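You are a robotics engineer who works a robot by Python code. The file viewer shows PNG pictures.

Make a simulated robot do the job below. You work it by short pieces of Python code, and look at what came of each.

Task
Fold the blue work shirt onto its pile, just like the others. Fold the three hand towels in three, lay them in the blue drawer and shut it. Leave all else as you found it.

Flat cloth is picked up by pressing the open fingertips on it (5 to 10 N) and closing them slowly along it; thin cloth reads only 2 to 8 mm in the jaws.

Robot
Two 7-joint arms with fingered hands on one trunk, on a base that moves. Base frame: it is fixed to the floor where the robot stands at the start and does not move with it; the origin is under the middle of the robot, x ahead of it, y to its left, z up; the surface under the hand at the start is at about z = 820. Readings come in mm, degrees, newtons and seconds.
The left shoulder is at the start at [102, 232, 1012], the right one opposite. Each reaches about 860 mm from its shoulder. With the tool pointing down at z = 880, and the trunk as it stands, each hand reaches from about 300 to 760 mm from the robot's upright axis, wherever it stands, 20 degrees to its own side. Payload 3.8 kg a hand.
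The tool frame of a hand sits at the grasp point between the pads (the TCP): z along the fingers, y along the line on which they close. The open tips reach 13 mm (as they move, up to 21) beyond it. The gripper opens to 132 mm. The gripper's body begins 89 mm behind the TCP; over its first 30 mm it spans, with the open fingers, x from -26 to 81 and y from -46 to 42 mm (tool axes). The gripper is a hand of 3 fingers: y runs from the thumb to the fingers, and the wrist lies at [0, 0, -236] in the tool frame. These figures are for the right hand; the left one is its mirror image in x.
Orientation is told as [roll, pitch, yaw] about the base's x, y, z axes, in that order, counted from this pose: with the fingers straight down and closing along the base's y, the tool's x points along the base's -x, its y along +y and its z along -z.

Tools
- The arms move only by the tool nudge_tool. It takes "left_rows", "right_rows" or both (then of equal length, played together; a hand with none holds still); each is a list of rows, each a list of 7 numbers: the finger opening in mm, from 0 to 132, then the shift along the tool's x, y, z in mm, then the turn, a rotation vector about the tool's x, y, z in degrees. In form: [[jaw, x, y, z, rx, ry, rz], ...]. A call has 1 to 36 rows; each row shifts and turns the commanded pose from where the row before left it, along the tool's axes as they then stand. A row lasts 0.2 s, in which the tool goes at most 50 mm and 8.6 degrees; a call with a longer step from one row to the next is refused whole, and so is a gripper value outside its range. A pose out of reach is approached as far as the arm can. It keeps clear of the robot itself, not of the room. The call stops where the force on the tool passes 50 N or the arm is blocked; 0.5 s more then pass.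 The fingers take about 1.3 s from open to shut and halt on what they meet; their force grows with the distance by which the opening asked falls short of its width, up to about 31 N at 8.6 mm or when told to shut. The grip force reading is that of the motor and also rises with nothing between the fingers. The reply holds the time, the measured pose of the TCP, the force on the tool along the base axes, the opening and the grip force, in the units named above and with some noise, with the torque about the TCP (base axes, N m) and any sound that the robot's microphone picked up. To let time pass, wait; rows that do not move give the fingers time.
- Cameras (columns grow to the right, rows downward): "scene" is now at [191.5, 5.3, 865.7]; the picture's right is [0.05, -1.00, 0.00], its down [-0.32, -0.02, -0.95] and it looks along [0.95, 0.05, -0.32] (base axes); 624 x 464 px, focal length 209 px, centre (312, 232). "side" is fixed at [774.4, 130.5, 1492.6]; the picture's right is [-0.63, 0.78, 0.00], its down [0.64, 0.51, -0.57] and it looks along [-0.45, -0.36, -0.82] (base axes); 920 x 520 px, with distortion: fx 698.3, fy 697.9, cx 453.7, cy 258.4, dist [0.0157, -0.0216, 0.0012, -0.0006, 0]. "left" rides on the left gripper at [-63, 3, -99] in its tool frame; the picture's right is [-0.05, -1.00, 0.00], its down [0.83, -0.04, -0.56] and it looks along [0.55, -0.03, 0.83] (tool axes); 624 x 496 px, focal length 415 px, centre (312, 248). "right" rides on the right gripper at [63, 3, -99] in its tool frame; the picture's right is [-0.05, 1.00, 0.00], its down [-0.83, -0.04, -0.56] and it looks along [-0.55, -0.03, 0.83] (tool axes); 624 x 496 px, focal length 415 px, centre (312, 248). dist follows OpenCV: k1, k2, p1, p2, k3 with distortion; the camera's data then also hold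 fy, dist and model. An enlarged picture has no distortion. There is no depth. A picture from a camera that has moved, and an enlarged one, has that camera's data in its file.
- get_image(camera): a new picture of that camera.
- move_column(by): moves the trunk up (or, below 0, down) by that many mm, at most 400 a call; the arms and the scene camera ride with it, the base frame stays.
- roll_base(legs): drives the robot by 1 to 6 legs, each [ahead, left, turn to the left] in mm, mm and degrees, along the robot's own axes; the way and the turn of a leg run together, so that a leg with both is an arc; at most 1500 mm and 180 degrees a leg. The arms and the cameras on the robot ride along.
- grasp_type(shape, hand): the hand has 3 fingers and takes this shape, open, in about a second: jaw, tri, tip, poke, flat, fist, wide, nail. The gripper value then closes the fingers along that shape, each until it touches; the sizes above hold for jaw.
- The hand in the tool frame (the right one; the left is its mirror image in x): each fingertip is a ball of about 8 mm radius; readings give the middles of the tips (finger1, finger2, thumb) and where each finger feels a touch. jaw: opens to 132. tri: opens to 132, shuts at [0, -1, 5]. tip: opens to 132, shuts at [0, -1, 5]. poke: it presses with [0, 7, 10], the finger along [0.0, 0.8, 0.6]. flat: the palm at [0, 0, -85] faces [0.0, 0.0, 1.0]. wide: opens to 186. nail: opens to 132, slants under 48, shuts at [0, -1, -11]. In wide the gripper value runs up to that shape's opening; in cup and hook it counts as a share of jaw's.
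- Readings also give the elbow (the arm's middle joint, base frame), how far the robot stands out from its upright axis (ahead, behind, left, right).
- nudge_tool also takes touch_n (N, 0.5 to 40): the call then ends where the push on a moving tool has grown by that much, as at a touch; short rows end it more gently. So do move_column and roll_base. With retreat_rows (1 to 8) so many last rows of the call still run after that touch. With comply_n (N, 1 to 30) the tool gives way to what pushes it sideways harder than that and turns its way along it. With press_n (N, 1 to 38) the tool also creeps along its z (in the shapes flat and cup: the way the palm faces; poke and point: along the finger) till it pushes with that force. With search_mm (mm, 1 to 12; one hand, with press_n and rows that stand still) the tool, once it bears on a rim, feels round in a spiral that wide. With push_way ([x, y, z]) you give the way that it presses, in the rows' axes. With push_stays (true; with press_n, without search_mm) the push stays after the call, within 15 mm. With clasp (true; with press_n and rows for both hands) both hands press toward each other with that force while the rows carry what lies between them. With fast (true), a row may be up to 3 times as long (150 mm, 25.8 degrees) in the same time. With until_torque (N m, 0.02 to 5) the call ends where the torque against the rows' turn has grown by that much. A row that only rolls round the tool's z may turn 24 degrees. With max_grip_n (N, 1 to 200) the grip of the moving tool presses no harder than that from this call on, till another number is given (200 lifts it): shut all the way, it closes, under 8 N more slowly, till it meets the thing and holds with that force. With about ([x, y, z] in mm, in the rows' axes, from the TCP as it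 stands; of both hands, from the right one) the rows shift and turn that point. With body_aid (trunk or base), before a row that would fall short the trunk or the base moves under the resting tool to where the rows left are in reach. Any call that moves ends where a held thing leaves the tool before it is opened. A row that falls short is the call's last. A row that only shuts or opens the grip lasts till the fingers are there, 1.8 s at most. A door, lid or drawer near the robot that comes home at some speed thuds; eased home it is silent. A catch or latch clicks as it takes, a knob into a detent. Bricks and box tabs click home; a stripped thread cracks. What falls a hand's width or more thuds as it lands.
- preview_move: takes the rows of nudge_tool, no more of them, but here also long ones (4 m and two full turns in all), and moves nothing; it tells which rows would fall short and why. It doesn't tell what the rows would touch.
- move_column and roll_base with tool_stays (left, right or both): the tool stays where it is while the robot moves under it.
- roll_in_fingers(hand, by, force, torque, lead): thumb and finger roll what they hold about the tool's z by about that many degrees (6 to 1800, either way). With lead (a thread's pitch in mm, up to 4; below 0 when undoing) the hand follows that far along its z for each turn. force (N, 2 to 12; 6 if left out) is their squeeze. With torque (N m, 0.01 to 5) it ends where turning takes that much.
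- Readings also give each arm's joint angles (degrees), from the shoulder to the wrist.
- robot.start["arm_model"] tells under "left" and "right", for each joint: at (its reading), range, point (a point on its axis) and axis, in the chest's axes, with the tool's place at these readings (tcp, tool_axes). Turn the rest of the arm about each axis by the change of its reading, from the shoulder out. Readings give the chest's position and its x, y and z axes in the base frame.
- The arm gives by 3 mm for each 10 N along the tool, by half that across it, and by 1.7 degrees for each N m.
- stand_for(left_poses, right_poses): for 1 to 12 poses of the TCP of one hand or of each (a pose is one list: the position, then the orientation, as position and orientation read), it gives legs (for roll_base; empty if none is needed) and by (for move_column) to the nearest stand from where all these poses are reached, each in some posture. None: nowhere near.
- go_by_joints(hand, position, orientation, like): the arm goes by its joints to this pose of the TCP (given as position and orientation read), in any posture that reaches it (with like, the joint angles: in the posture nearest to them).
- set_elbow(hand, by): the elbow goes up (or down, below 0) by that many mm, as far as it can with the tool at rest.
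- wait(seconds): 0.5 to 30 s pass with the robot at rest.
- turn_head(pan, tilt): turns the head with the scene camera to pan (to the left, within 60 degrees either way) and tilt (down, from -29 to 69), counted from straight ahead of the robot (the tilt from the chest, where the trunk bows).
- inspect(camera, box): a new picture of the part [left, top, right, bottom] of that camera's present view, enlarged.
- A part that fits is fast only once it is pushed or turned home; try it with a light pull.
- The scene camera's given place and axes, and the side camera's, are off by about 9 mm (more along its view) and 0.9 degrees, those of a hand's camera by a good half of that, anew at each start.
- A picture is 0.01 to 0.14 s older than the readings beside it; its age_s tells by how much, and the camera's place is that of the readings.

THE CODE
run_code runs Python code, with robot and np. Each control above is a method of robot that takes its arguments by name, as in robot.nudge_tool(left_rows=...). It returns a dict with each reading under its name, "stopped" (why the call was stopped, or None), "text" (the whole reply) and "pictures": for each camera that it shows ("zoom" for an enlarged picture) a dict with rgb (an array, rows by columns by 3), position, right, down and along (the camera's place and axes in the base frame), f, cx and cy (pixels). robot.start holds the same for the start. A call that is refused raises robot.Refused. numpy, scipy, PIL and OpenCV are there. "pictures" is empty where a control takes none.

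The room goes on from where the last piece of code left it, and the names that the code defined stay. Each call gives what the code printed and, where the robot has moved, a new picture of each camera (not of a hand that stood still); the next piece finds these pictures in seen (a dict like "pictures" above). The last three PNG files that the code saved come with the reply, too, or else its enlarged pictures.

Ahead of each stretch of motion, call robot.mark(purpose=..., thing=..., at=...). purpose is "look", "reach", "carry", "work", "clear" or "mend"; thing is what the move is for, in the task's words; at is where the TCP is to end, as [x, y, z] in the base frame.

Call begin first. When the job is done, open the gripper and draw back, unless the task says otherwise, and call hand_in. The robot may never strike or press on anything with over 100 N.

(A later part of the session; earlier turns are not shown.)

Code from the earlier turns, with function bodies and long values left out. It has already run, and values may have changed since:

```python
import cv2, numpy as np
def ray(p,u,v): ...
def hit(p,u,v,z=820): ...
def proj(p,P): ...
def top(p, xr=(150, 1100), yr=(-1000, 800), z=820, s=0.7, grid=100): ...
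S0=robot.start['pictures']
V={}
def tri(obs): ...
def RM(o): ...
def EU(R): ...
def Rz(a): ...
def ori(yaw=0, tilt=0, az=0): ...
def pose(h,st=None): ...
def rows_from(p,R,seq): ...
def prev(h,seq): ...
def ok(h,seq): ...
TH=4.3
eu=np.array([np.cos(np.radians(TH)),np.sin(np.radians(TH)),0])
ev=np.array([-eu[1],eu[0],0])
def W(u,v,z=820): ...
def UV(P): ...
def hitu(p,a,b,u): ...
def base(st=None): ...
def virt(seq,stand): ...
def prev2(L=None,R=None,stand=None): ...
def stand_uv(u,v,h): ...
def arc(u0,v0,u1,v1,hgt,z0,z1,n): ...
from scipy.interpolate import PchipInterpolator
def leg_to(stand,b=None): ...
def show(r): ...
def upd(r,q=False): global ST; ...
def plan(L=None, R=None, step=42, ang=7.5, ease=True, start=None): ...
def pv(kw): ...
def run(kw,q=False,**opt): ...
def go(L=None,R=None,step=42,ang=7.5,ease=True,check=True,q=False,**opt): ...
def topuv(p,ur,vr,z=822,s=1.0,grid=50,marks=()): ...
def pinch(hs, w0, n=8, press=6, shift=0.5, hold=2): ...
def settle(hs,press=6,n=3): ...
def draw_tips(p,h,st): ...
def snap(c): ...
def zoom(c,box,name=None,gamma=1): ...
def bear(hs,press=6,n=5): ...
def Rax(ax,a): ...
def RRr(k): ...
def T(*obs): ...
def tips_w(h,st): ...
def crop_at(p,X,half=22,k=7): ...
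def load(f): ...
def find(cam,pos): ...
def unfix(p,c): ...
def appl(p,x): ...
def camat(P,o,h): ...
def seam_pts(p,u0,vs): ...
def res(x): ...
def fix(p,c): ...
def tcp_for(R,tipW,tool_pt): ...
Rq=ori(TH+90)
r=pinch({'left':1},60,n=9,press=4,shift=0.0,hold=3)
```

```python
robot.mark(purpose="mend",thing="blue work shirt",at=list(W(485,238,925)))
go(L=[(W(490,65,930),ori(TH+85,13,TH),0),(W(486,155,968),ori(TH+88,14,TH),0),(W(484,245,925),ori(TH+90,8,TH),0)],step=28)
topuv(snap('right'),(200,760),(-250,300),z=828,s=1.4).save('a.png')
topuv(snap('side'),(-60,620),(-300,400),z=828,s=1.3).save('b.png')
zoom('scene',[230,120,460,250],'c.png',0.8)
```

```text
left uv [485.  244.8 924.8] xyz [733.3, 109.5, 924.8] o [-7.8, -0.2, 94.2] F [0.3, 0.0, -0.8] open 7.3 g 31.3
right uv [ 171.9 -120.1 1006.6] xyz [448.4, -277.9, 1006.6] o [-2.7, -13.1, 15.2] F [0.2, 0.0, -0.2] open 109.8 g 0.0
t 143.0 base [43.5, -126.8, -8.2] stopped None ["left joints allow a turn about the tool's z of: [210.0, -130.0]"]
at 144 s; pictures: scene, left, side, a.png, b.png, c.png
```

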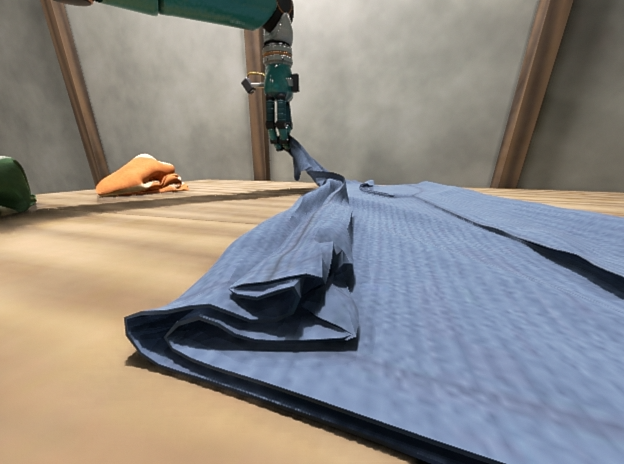

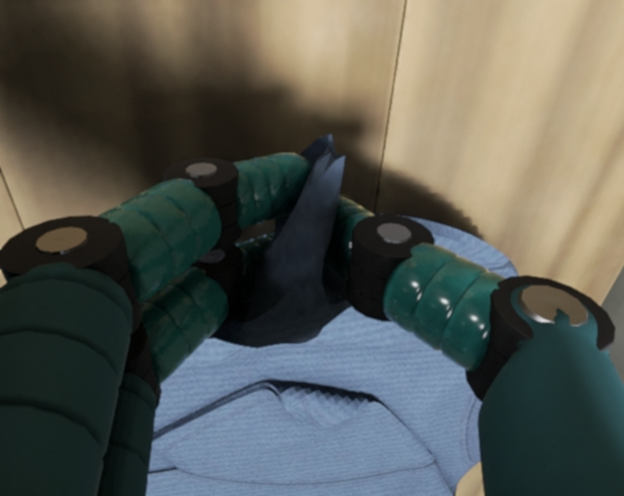

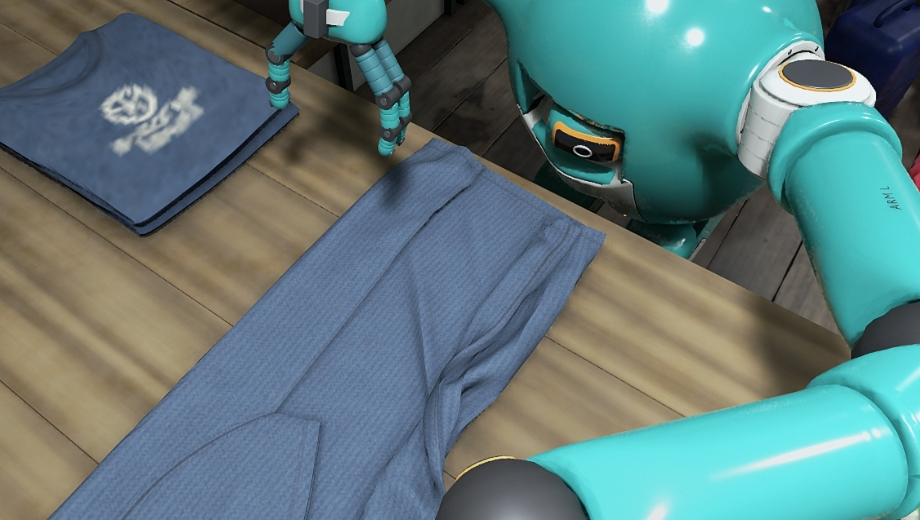

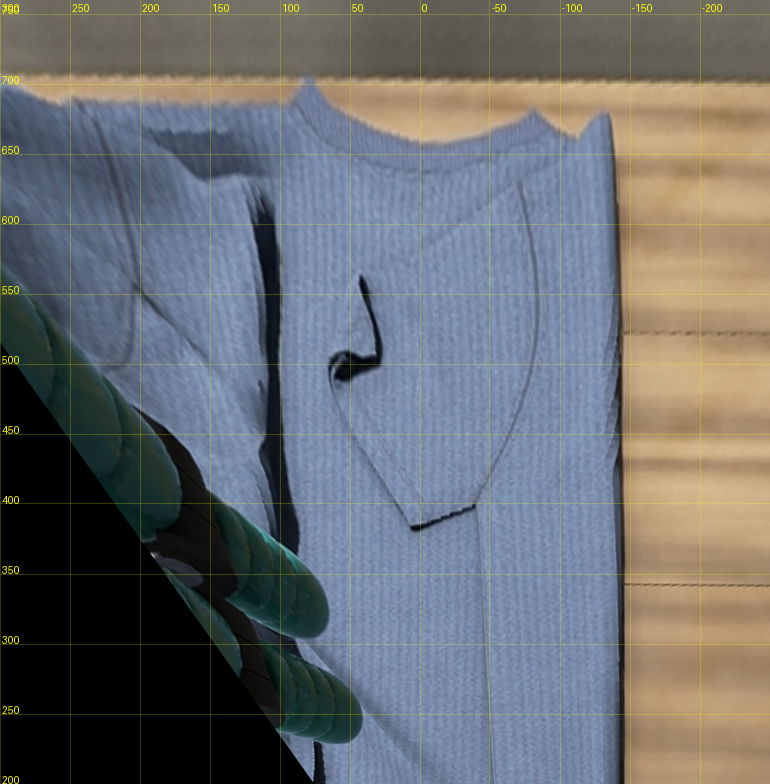

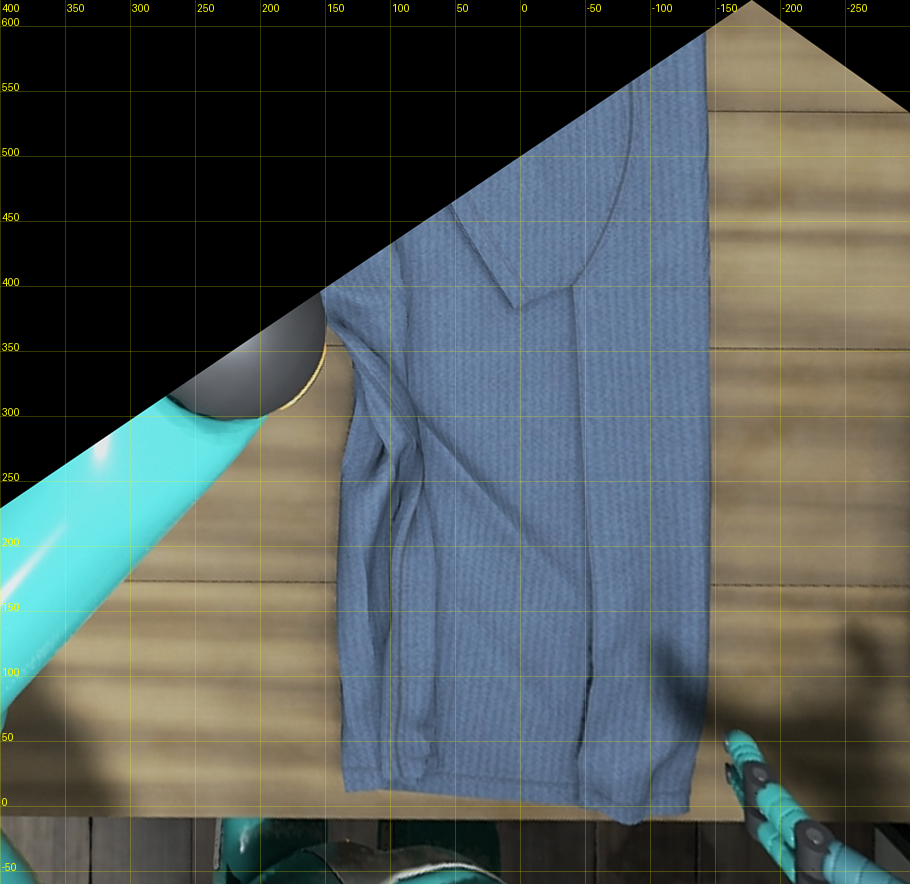

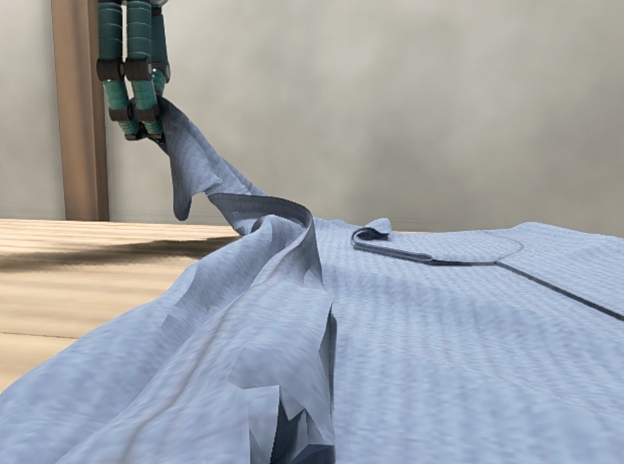

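```python
robot.mark(purpose="mend",thing="blue work shirt",at=list(W(487,305,885)))
go(L=[(W(486,280,905),ori(TH+90,5,TH),0),(W(487,305,885),ori(TH+90,3,TH),0)],step=16)
topuv(snap('right'),(200,760),(-250,300),z=828,s=1.4).save('a.png')
topuv(snap('side'),(-60,620),(-300,400),z=828,s=1.3).save('b.png')
zoom('scene',[230,120,460,250],'c.png',0.8)
```

```text
left uv [486.  304.2 884.6] xyz [729.8, 168.8, 884.6] o [-3.1, 0.3, 94.5] F [0.3, -0.8, -0.2] open 7.3 g 30.9
right uv [ 171.8 -120.1 1006.4] xyz [448.3, -277.9, 1006.4] o [-2.7, -13.1, 15.2] F [0.6, 0.9, -0.4] open 109.8 g 0.1
t 144.9 base [43.5, -126.8, -8.2] stopped None ["left joints allow a turn about the tool's z of: [200.0, -140.0]"]
at 145 s; pictures: scene, left, side, a.png, b.png, c.png
```

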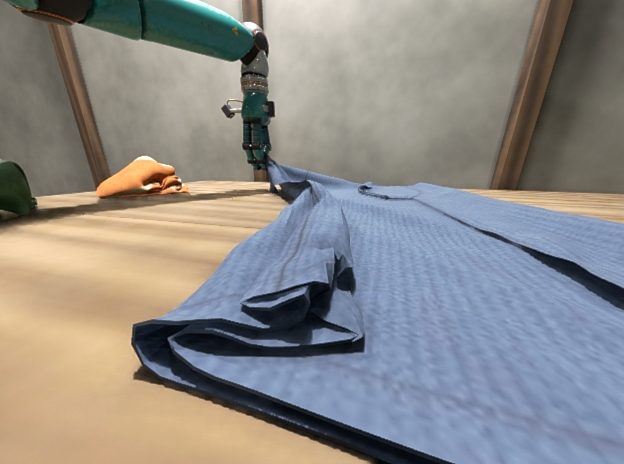

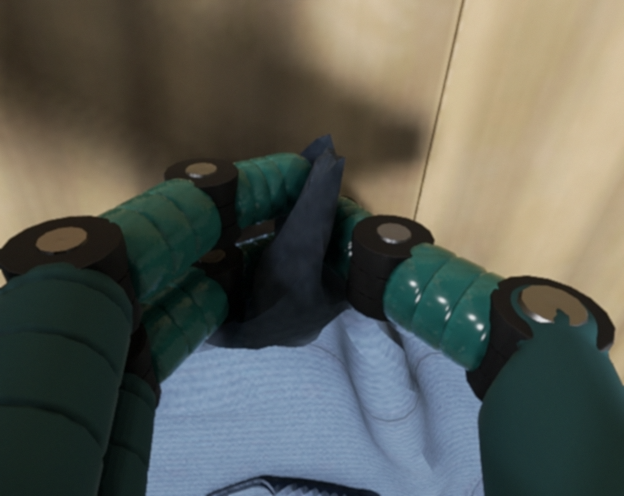

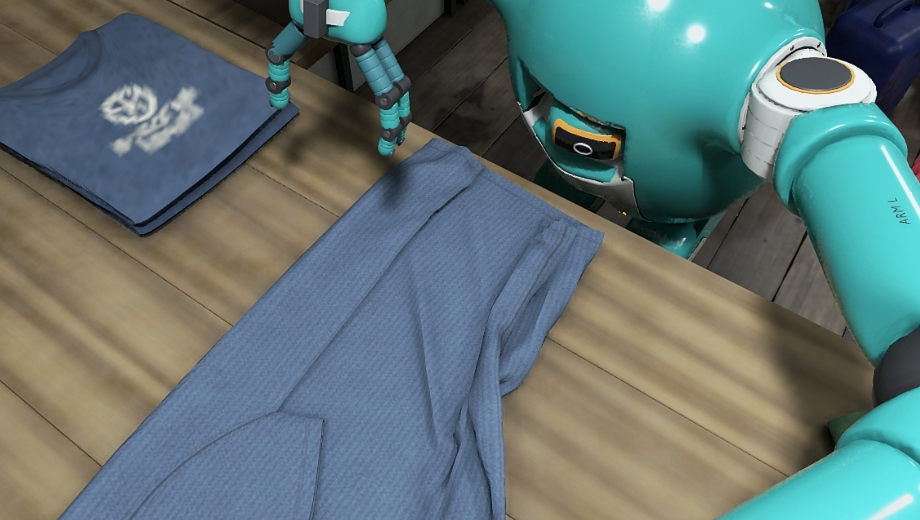

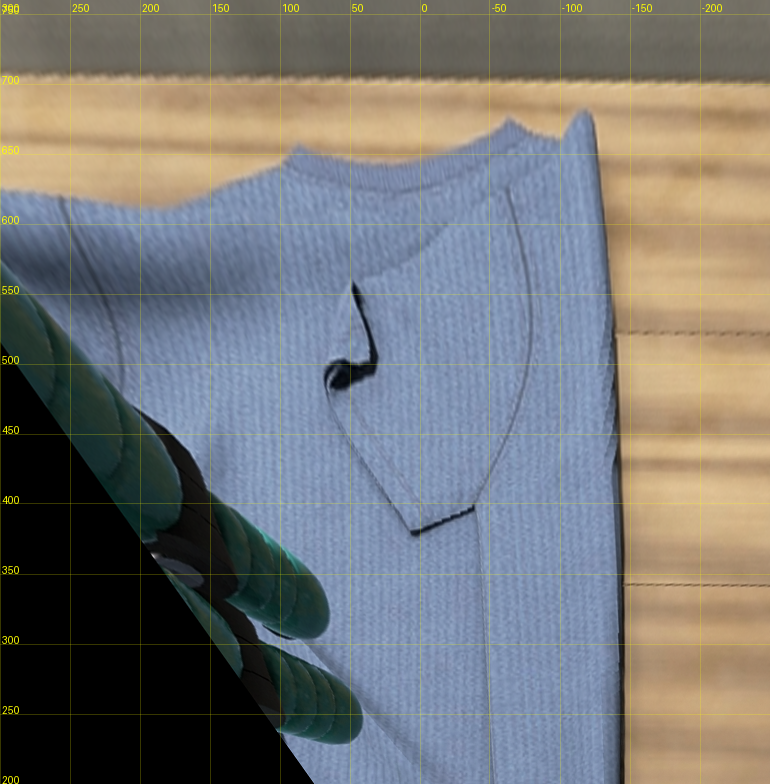

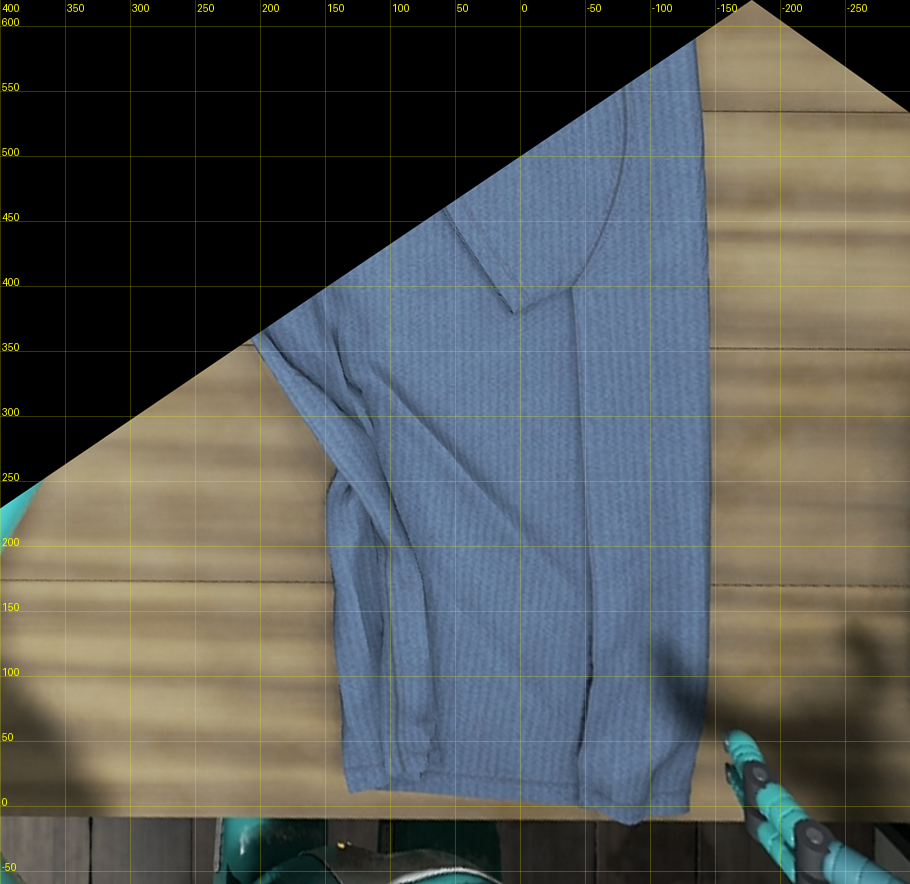

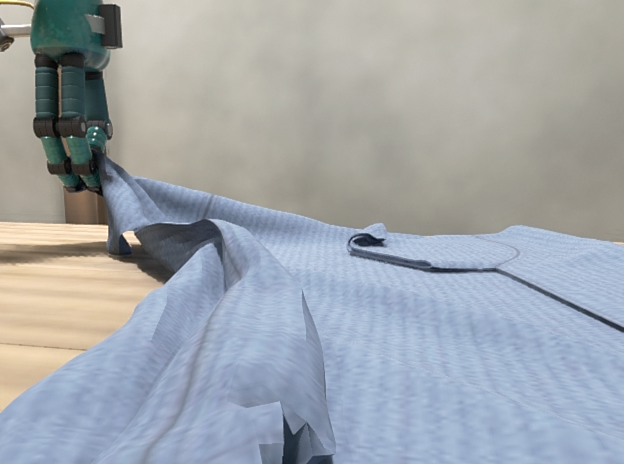

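```python
robot.mark(purpose="work",thing="blue work shirt",at=list(W(503,8,858)))
go(L=[(W(498,262,925),ori(TH+90,8,TH),0),(W(505,180,962),ori(TH+90,15,TH),0),(W(505,95,948),ori(TH+90,17,TH+10),0),(W(504,35,900),ori(TH+90,17,TH+20),0),(W(503,10,860),ori(TH+90,16,TH+25),0)],step=26)
topuv(snap('right'),(200,760),(-250,300),z=828,s=1.4).save('a.png')
topuv(snap('side'),(-60,620),(-300,400),z=828,s=1.3).save('b.png')
zoom('scene',[230,120,460,250],'c.png',0.8)
```

```text
left uv [503.8  11.4 859.5] xyz [769.5, -121.9, 859.5] o [-14.7, -6.5, 95.1] F [0.3, 0.5, 0.7] open 7.3 g 31.4
right uv [ 171.8 -119.9 1006.7] xyz [448.3, -277.7, 1006.7] o [-2.7, -13.1, 15.2] F [0.3, 0.4, -0.6] open 109.8 g 0.0
t 148.4 base [43.5, -126.8, -8.2] stopped None ["left joints allow a turn about the tool's z of: [220.0, -120.0]"]
at 149 s; pictures: scene, left, side, a.png, b.png, c.png
```

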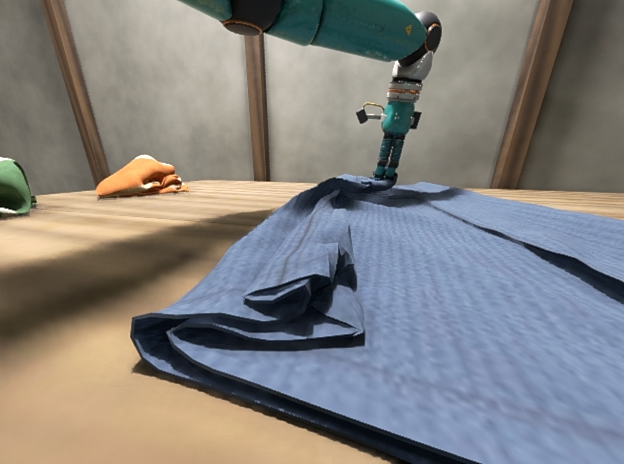

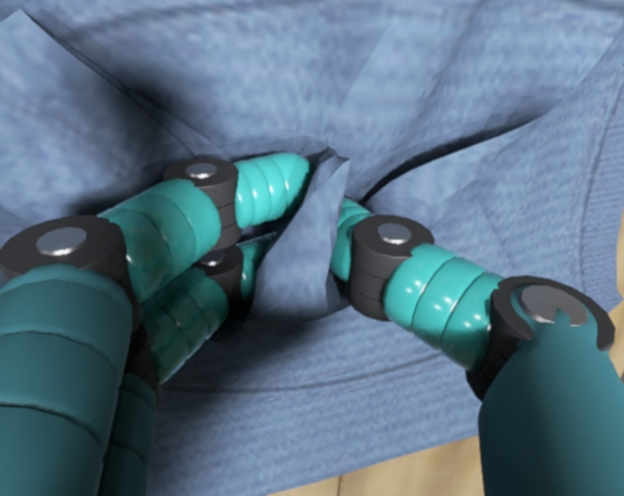

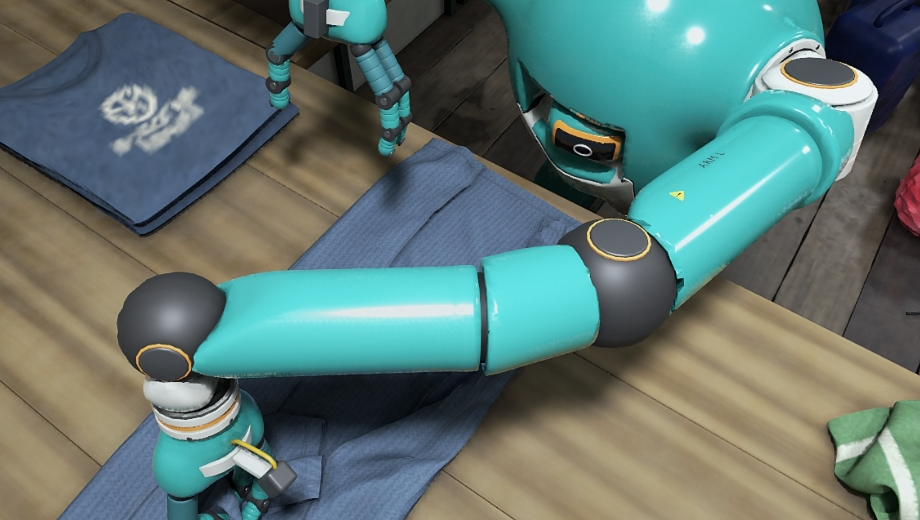

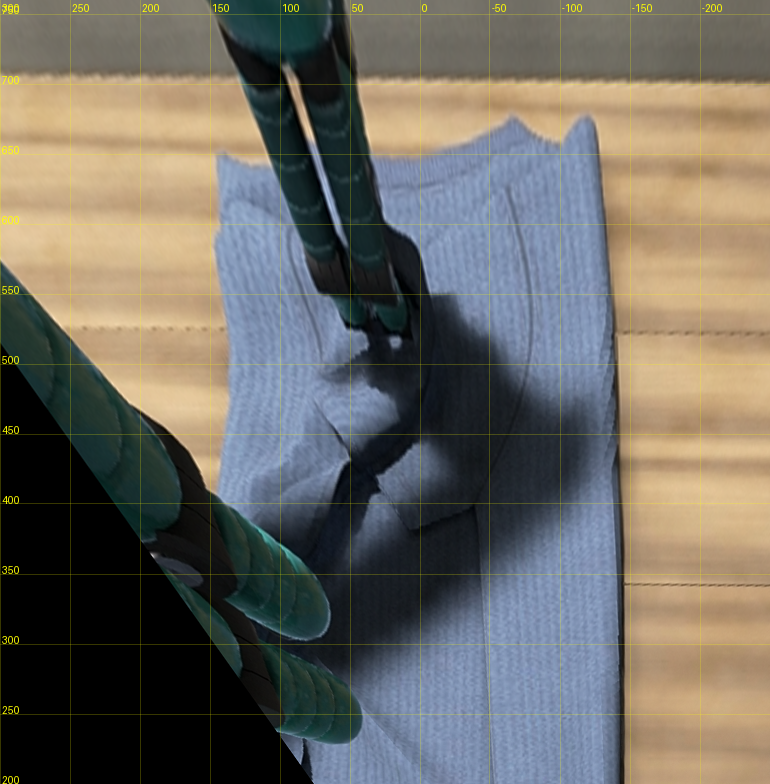

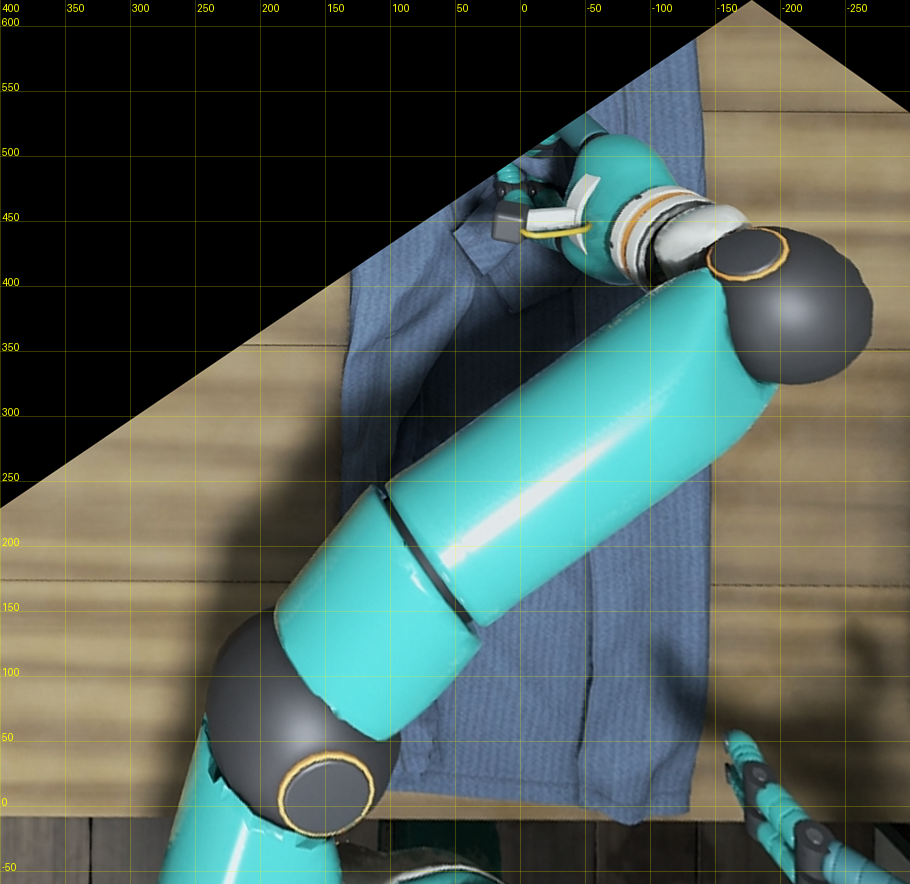

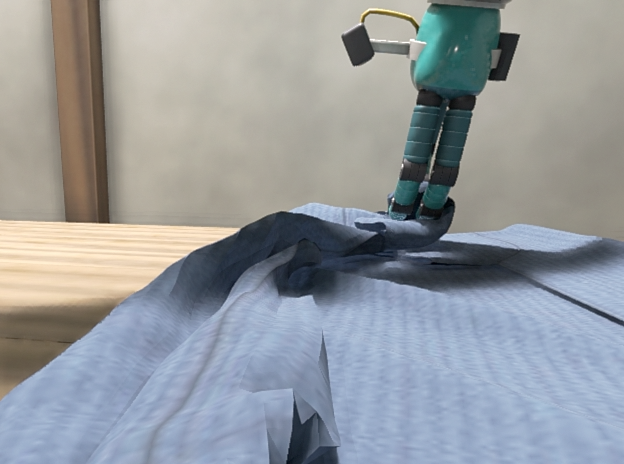

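```python
robot.mark(purpose="clear",thing="blue work shirt",at=list(W(500,0,950)))
p,R=pose('left')
seq=[(p,R,30),(p,R,60),(p+[0,0,3],R,90),(p+[0,0,8],R,100),(p+[0,0,20],R,100),(p+[0,0,40]-3*ev,R,100),(p+[0,0,65]-6*ev-4*eu,R,100),(p+[0,0,85]-8*ev-10*eu,R,100)]
run({'left_rows':rows_from(p,R,seq)})
topuv(snap('right'),(200,760),(-250,300),z=828,s=1.4).save('a.png')
zoom('scene',[280,120,460,230],'c.png',0.8)
```

```text
left uv [494.7   3.2 944.2] xyz [761.1, -130.7, 944.2] o [-14.7, -7.0, 95.0] F [-0.3, 0.6, 0.4] open 97.9 g 0.1
right uv [ 171.8 -120.  1006.6] xyz [448.3, -277.8, 1006.6] o [-2.7, -13.1, 15.2] F [0.3, 0.2, 0.4] open 109.8 g 0.0
t 151.8 base [43.5, -126.8, -8.2] stopped None ["left joints allow a turn about the tool's z of: [220.0, -120.0]"]
at 152 s; pictures: scene, left, side, a.png, c.png
```

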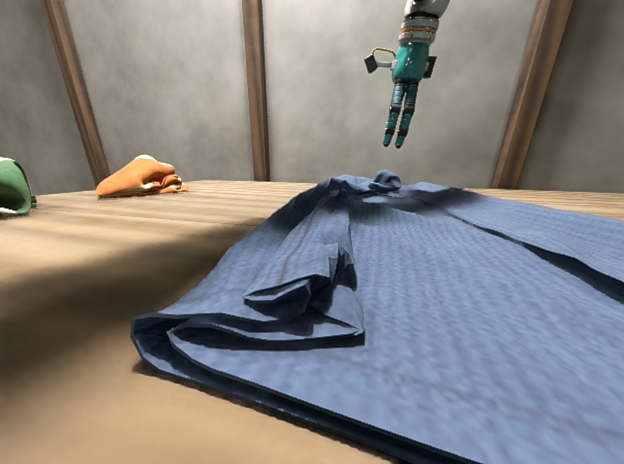

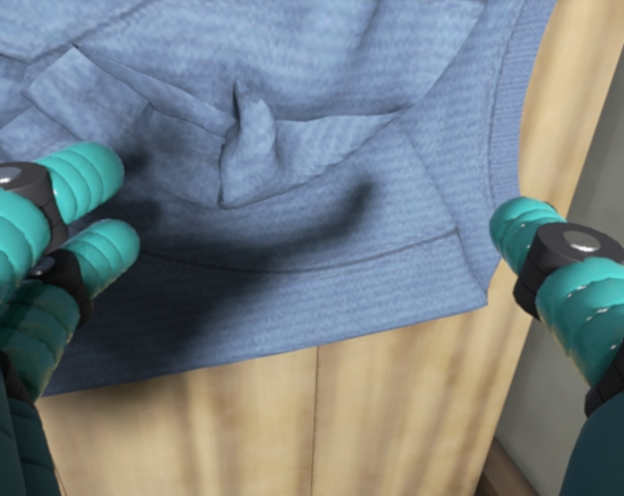

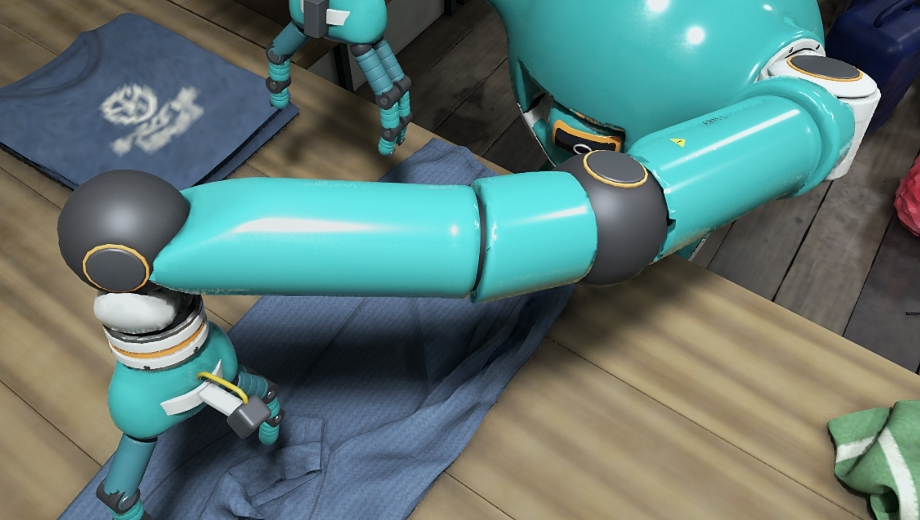

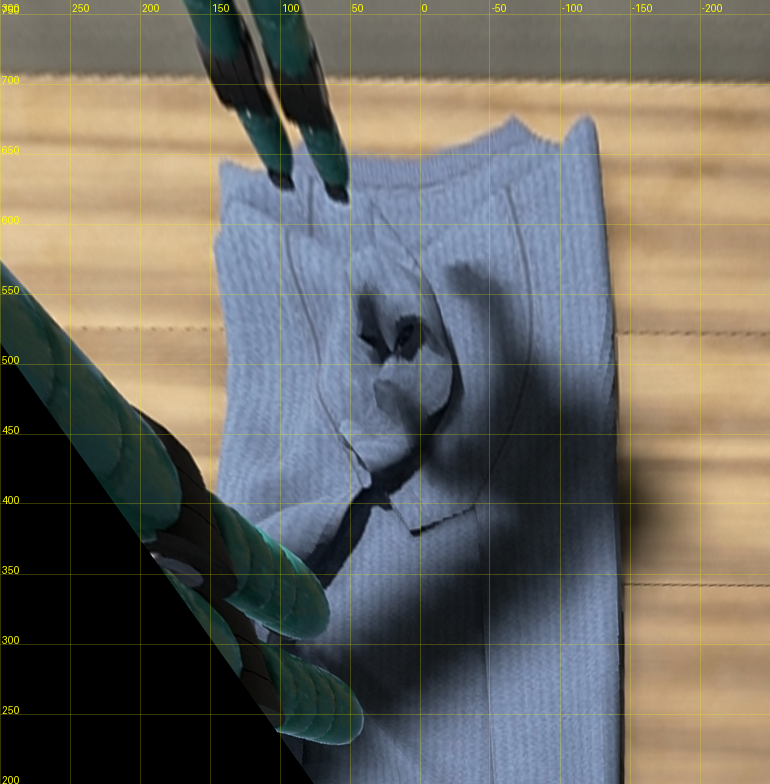

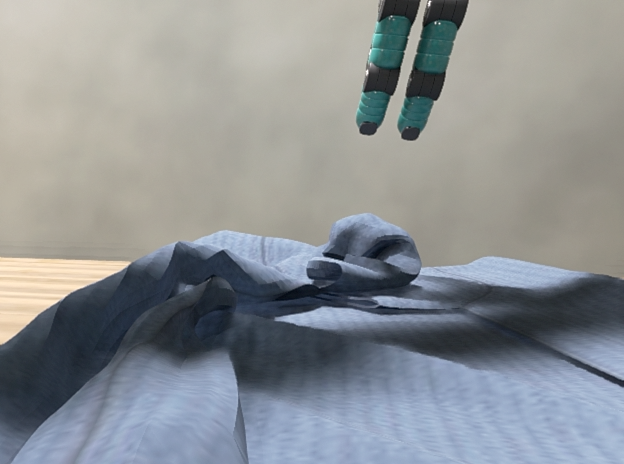

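```python
pl=snap('left'); pr=snap('right')
print('curl tip',T((pl,235,82),(zoom('scene',[280,120,460,230]),322,246)))
robot.mark(purpose="mend",thing="blue work shirt",at=list(W(505,-85,856)))
Rq=ori(TH+90,14,TH)
go(L=[(W(506,60,915),Rq,30),(W(506,78,880),Rq,12),(W(506,62,863),Rq,12),(W(506,10,866),ori(TH+90,16,TH),12),(W(506,-40,863),ori(TH+90,20,TH),12),(W(506,-88,854),ori(TH+90,25,TH-10),12),(W(500,-100,900),ori(TH+90,26,TH-10),12)],step=20)
topuv(snap('right'),(200,760),(-250,300),z=828,s=1.4).save('a.png')
zoom('scene',[280,120,460,230],'c.png',0.8)
```

```text
curl tip (array([482.9,  31.1, 847.5]), array([0.2, 0.2]))
left uv [ 497.9 -100.3  900.5] xyz [772.0, -233.7, 900.5] o [-25.2, 4.5, 93.4] F [0.4, 0.0, -0.9] open 11.7 g 0.0
right uv [ 171.7 -120.  1006.6] xyz [448.2, -277.8, 1006.6] o [-2.7, -13.1, 15.2] F [0.8, 0.2, -0.3] open 109.8 g 0.2
t 155.8 base [43.5, -126.8, -8.2] stopped None ["left joints allow a turn about the tool's z of: [230.0, -110.0]"]
at 156 s; pictures: scene, left, side, a.png, c.png
```

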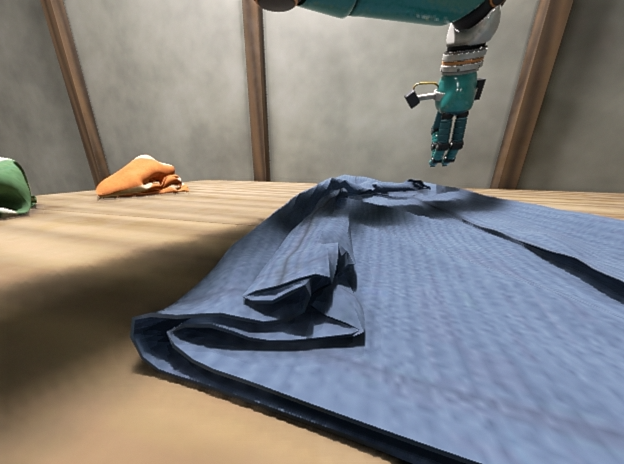

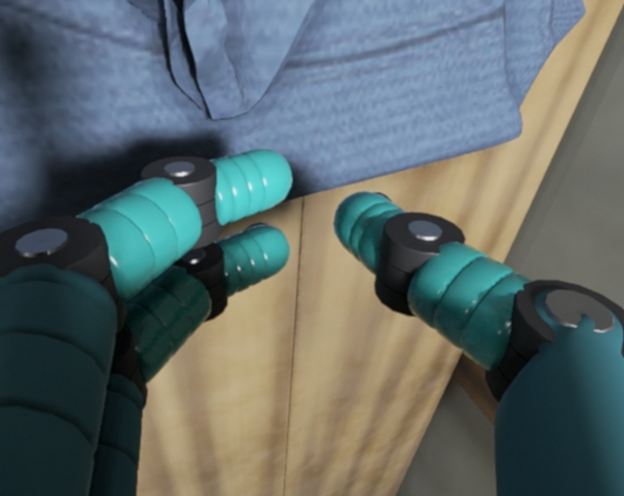

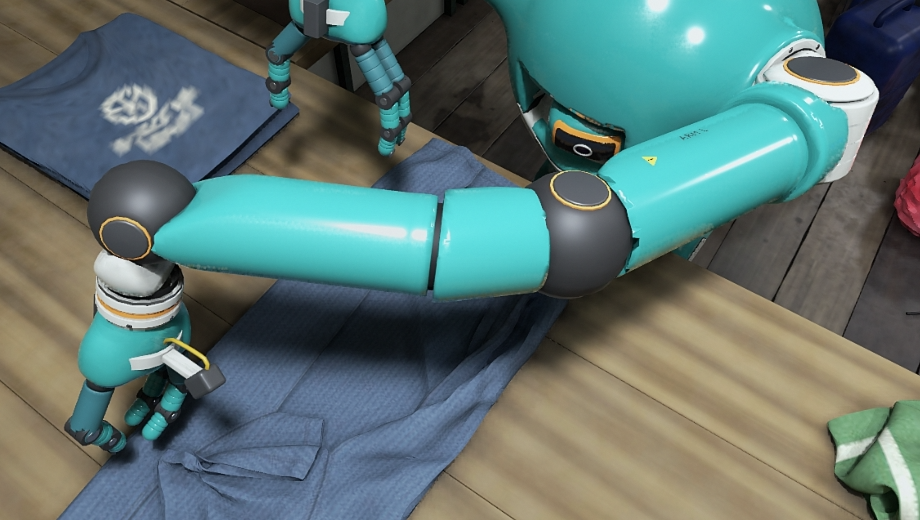

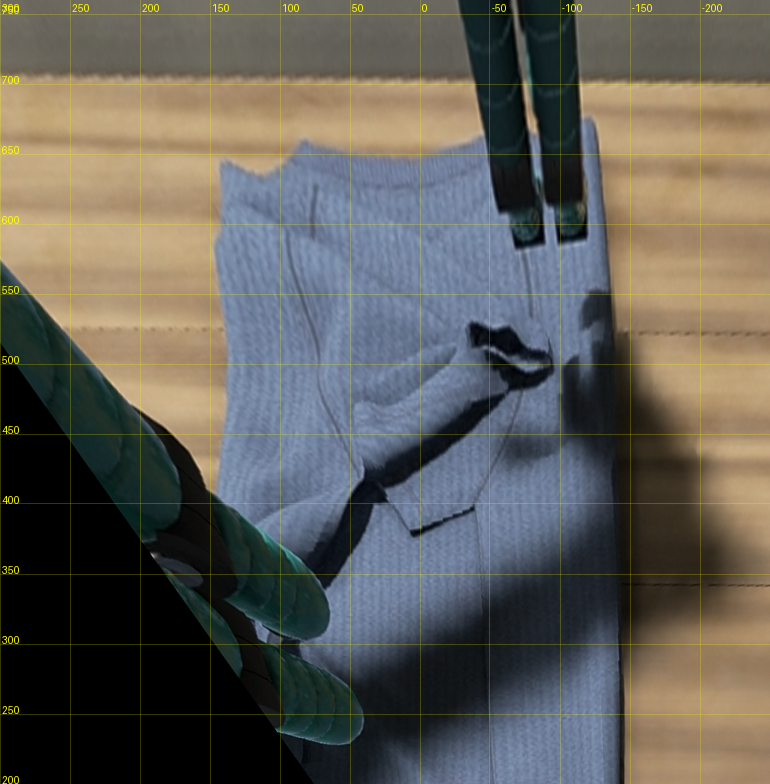

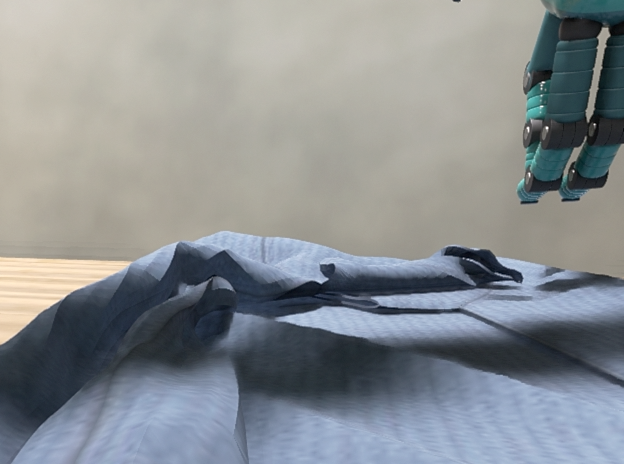

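```python
ths=np.array([0,15,30,45,60,75,90.]); cs=np.array([(0,0),(26,-18),(60,-66),(98,-143),(130,-212),(160,-252),(188,-272)])
Cf=PchipInterpolator(ths,cs)
def mat(th,u,v,z=836):
    c=Cf(th); a=np.radians(th); return W(c[0]+u*np.cos(a)-v*np.sin(a),c[1]+u*np.sin(a)+v*np.cos(a),z)
for th in range(0,91,10): print(th,[UV(mat(th,*m))[:2].round().tolist() for m in [(10,137),(-5,-135),(648,145),(678,-122),(685,-65),(665,88)]])
mL=(505,102); mR=(70,-110)
pre_L=[(W(490,20,930),ori(TH+90,15,TH),70),(mat(0,*mL,880),ori(TH+90),70),(mat(0,*mL,838),ori(TH+90),70)]
pre_R=[(W(130,-115,950),ori(TH-45),70),(mat(0,*mR,880),ori(TH-90),70),(mat(0,*mR,838),ori(TH-90),70)]
tt=np.arange(10,91,10)
print(prev2(pre_L+[(mat(t,*mL),ori(TH+90+t),70) for t in tt],pre_R+[(mat(t,*mR),ori(TH-90+t),70) for t in tt]))
print('green/orange',UV(hit(fix(S0['side'],'side'),828,422,830)),UV(hit(fix(V['up']['left'],'left'),127,40,825)),UV(hit(fix(V['up']['left'],'left'),112,92,825)),UV(hit(fix(V['up']['left'],'left'),200,210,825)))
PSc=fix(V['pileS'],'side'); UR=fix(V['up']['right'],'right'); Zc=fix(V['pileZ'],'scene')
print('pile',T((UR,51,40),(PSc,635,196)),T((UR,166,314),(PSc,320,463)),T((UR,79,37),(PSc,654,230)),T((Zc,557,185),(PSc,298,28)))
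```

```text
0 [[10.0, 137.0], [-5.0, -135.0], [648.0, 145.0], [678.0, -122.0], [685.0, -65.0], [665.0, 88.0]]
10 [[3.0, 127.0], [35.0, -144.0], [630.0, 246.0], [705.0, -12.0], [702.0, 45.0], [656.0, 192.0]]
20 [[-1.0, 102.0], [78.0, -158.0], [596.0, 328.0], [715.0, 87.0], [702.0, 143.0], [631.0, 280.0]]
30 [[0.0, 58.0], [123.0, -185.0], [549.0, 384.0], [708.0, 167.0], [686.0, 220.0], [592.0, 343.0]]
40 [[5.0, -5.0], [169.0, -223.0], [489.0, 411.0], [684.0, 226.0], [652.0, 274.0], [538.0, 378.0]]
50 [[11.0, -72.0], [209.0, -258.0], [415.0, 422.0], [638.0, 273.0], [599.0, 315.0], [469.0, 398.0]]
60 [[16.0, -135.0], [244.0, -284.0], [328.0, 422.0], [575.0, 314.0], [529.0, 349.0], [386.0, 408.0]]
70 [[25.0, -185.0], [275.0, -292.0], [236.0, 417.0], [497.0, 354.0], [446.0, 380.0], [295.0, 414.0]]
80 [[36.0, -227.0], [302.0, -289.0], [139.0, 403.0], [407.0, 386.0], [352.0, 403.0], [198.0, 410.0]]
90 [[51.0, -262.0], [323.0, -277.0], [43.0, 376.0], [310.0, 406.0], [253.0, 413.0], [100.0, 393.0]]
left hand would fall short: row 11, 12 (row 11: joint 4 at its end (1 is at the shoulder); short by 11.0 mm and 1.0 degrees; the last pose is in reach with the trunk moved by -150.0 mm; with body_aid the robot looks for a place from which the rows are in reach)
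green/orange [ 99.4 425.1 830. ] [301.9 464.6 825. ] [250.5 495.9 825. ] [ 98.7 424.7 825. ]
pile (array([  54.5, -321.5,  848.6]), array([0.5, 0.5])) (array([ 322.4, -319. ,  853.5]), array([1.6, 1.6])) (array([  56. , -310.5,  826.4]), array([0.6, 0.6])) (array([  57. , -647.6,  840.2]), array([5.1, 5.1]))
at 156 s; pictures: scene, side
```

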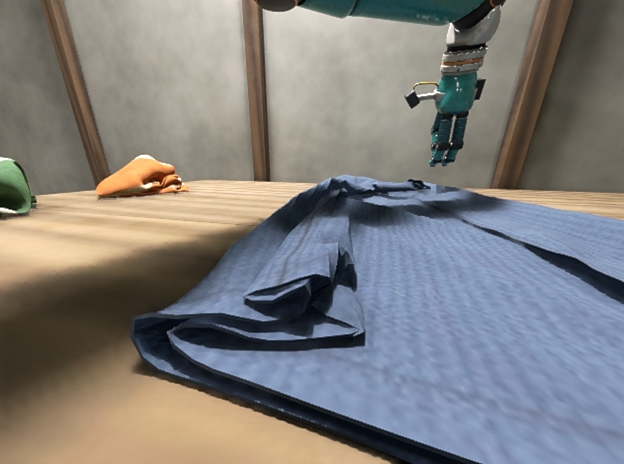

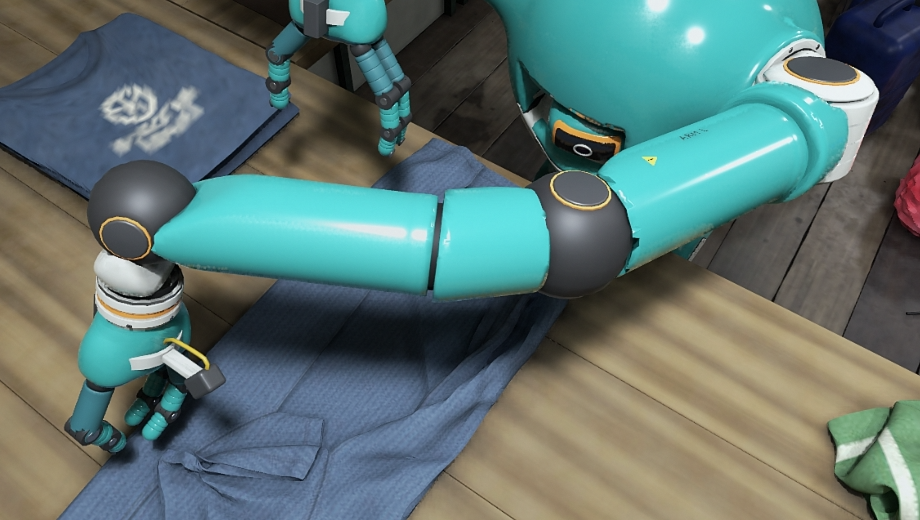

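```python
sd=snap('side'); RC=fix(V['R'],'scene')
print('side table edge',UV(hit(sd,304,58,820)),UV(hit(sd,385,2,820)),UV(hit(RC,430,219,820)),UV(hit(RC,623,273,820)))
def seqs_rot(yl=90,yr=-90):
    return ([(mat(0,*mL,900),ori(TH+yl),70),(mat(0,*mL,838),ori(TH+yl),70)]+[(mat(t,*mL),ori(TH+yl+t),70) for t in tt],
            [(mat(0,*mR,900),ori(TH+yr/2),70),(mat(0,*mR,838),ori(TH+yr),70)]+[(mat(t,*mR),ori(TH+yr+t),70) for t in tt])
for vb,hd in [(-140,-4),(-140,-15),(-140,-25),(-100,-10),(-120,0)]:
  for yl,yr in [(90,-90),(0,-90),(0,0)]:
    Ls,Rs=seqs_rot(yl,yr)
    print(vb,hd,yl,yr,prev2(Ls,Rs,stand_uv(-220,vb,hd)).replace('\n',' | ')[:230])
```

```text
side table edge [ -37.2 -384.8  820. ] [-212.7 -368.6  820. ] [ -30.7 -355.8  820. ] [-302.8 -373.4  820. ]
-140 -4 90 -90 every row is in reach
-140 -4 0 -90 every row is in reach
-140 -4 0 0 every row is in reach
-140 -15 90 -90 left hand would fall short: row 10, 11 (row 10: joint 2 at its end (1 is at the shoulder); short by 41.0 mm and 6.0 degrees; the last pose is in reach with the trunk moved by -50.0 mm; with body_aid the robot looks for a place fro
-140 -15 0 -90 left hand would fall short: row 10, 11 (row 10: joint 2 at its end (1 is at the shoulder); short by 41.0 mm and 6.0 degrees; the last pose is in reach with the trunk moved by -50.0 mm; with body_aid the robot looks for a place fro
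-140 -15 0 0 left hand would fall short: row 10, 11 (row 10: joint 2 at its end (1 is at the shoulder); short by 41.0 mm and 6.0 degrees; the last pose is in reach with the trunk moved by -50.0 mm; with body_aid the robot looks for a place fro
-140 -25 90 -90 left hand would fall short: row 11 (row 11: joint 4 at its end (1 is at the shoulder); short by 10.0 mm and 1.0 degrees; the last pose is in reach with the trunk moved by -50.0 mm; with body_aid the robot looks for a place from wh
-140 -25 0 -90 left hand would fall short: row 11 (row 11: joint 4 at its end (1 is at the shoulder); short by 10.0 mm and 1.0 degrees; the last pose is in reach with the trunk moved by -50.0 mm; with body_aid the robot looks for a place from wh
-140 -25 0 0 left hand would fall short: row 11 (row 11: joint 4 at its end (1 is at the shoulder); short by 11.0 mm and 1.0 degrees; the last pose is in reach with the trunk moved by -50.0 mm; with body_aid the robot looks for a place from wh
-100 -10 90 -90 left hand would fall short: row 11 (row 11: joint 4 at its end (1 is at the shoulder); short by 25.0 mm and 3.0 degrees; the last pose is in reach with the trunk moved by -100.0 mm; with body_aid the robot looks for a place from w
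-100 -10 0 -90 left hand would fall short: row 11 (row 11: joint 4 at its end (1 is at the shoulder); short by 25.0 mm and 3.0 degrees; the last pose is in reach with the trunk moved by -100.0 mm; with body_aid the robot looks for a place from w
-100 -10 0 0 left hand would fall short: row 11 (row 11: joint 4 at its end (1 is at the shoulder); short by 25.0 mm and 3.0 degrees; the last pose is in reach with the trunk moved by -100.0 mm; with body_aid the robot looks for a place from w
-120 0 90 -90 every row is in reach
-120 0 0 -90 every row is in reach
-120 0 0 0 every row is in reach
at 156 s; pictures: scene, side
```

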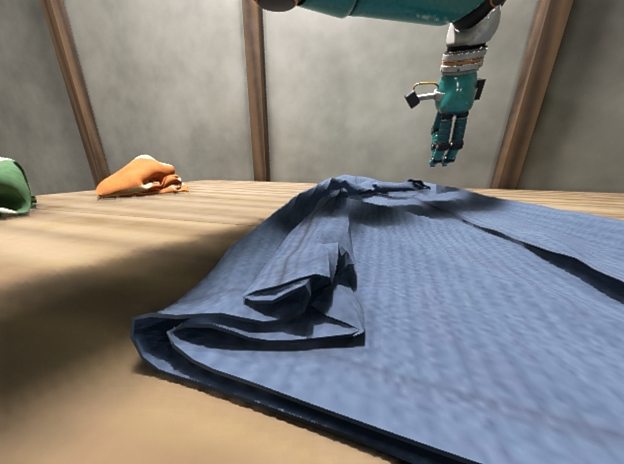

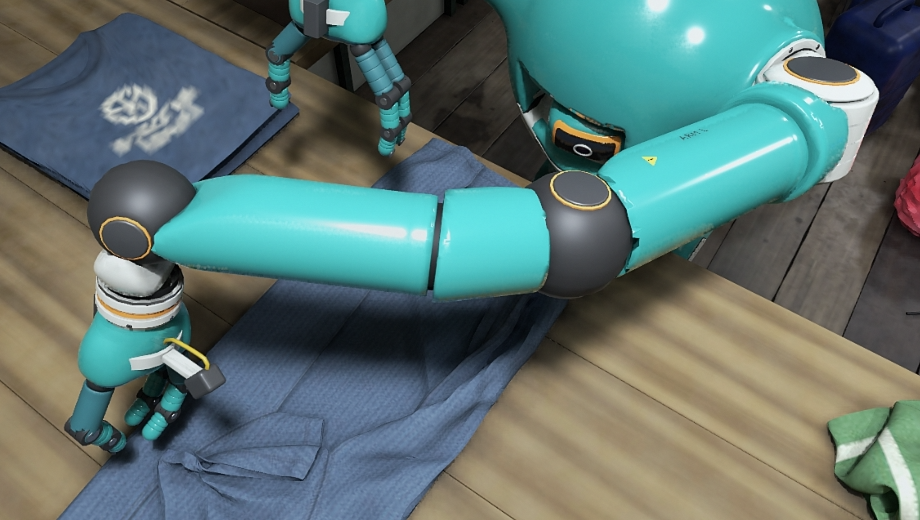

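```python
robot.mark(purpose="reach",thing="blue work shirt",at=list(mat(0,*mL,838)))
upd(robot.roll_base(legs=[leg_to(stand_uv(-220,-125,-1))]))
upd(robot.turn_head(pan=10,tilt=15),q=True)
go(L=[(W(500,-20,930),ori(TH+90,10,TH),50),(mat(0,*mL,890),ori(TH+90),70),(mat(0,*mL,845),ori(TH+90),70)],
   R=[(W(120,-170,950),ori(TH-50),80),(mat(0,*mR,885),ori(TH-90),70),(mat(0,*mR,843),ori(TH-90),70)],step=35,q=True)
r=bear(['left','right'],7)
print(r['left_ft_torque'],r['right_ft_torque'])
```

```text
left uv [ 512.4 -195.2  900. ] xyz [793.6, -327.2, 900.0] o [-25.3, 4.4, 100.5] F [0.2, -0.1, -0.4] open 11.7 g 0.1
right uv [ 189.9 -255.3 1007.8] xyz [476.5, -411.3, 1007.8] o [-2.6, -13.1, 22.2] F [0.4, -0.1, 0.0] open 109.8 g 0.0
t 158.5 base [55.2, -310.7, -1.4] stopped None []
left uv [503.8 101.  838.1] xyz [762.8, -32.5, 838.1] o [0.1, 0.2, 94.3] F [1.1, 1.1, 5.8] open 69.2 g 0.1
right uv [  70.9 -111.7  837.7] xyz [347.1, -277.1, 837.7] o [0.4, -0.2, -85.7] F [-0.2, -0.4, 7.3] open 70.4 g 0.1
t 164.7 base [55.3, -310.9, -1.4] stopped None ["left joints allow a turn about the tool's z of: [190.0, -150.0]", "right joints allow a turn about the tool's z of: [70.0, -290.0]"]
[0.02, 0.14, -0.01] [-0.02, -0.18, -0.07]
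at 165 s; pictures: scene, right, left, side
```

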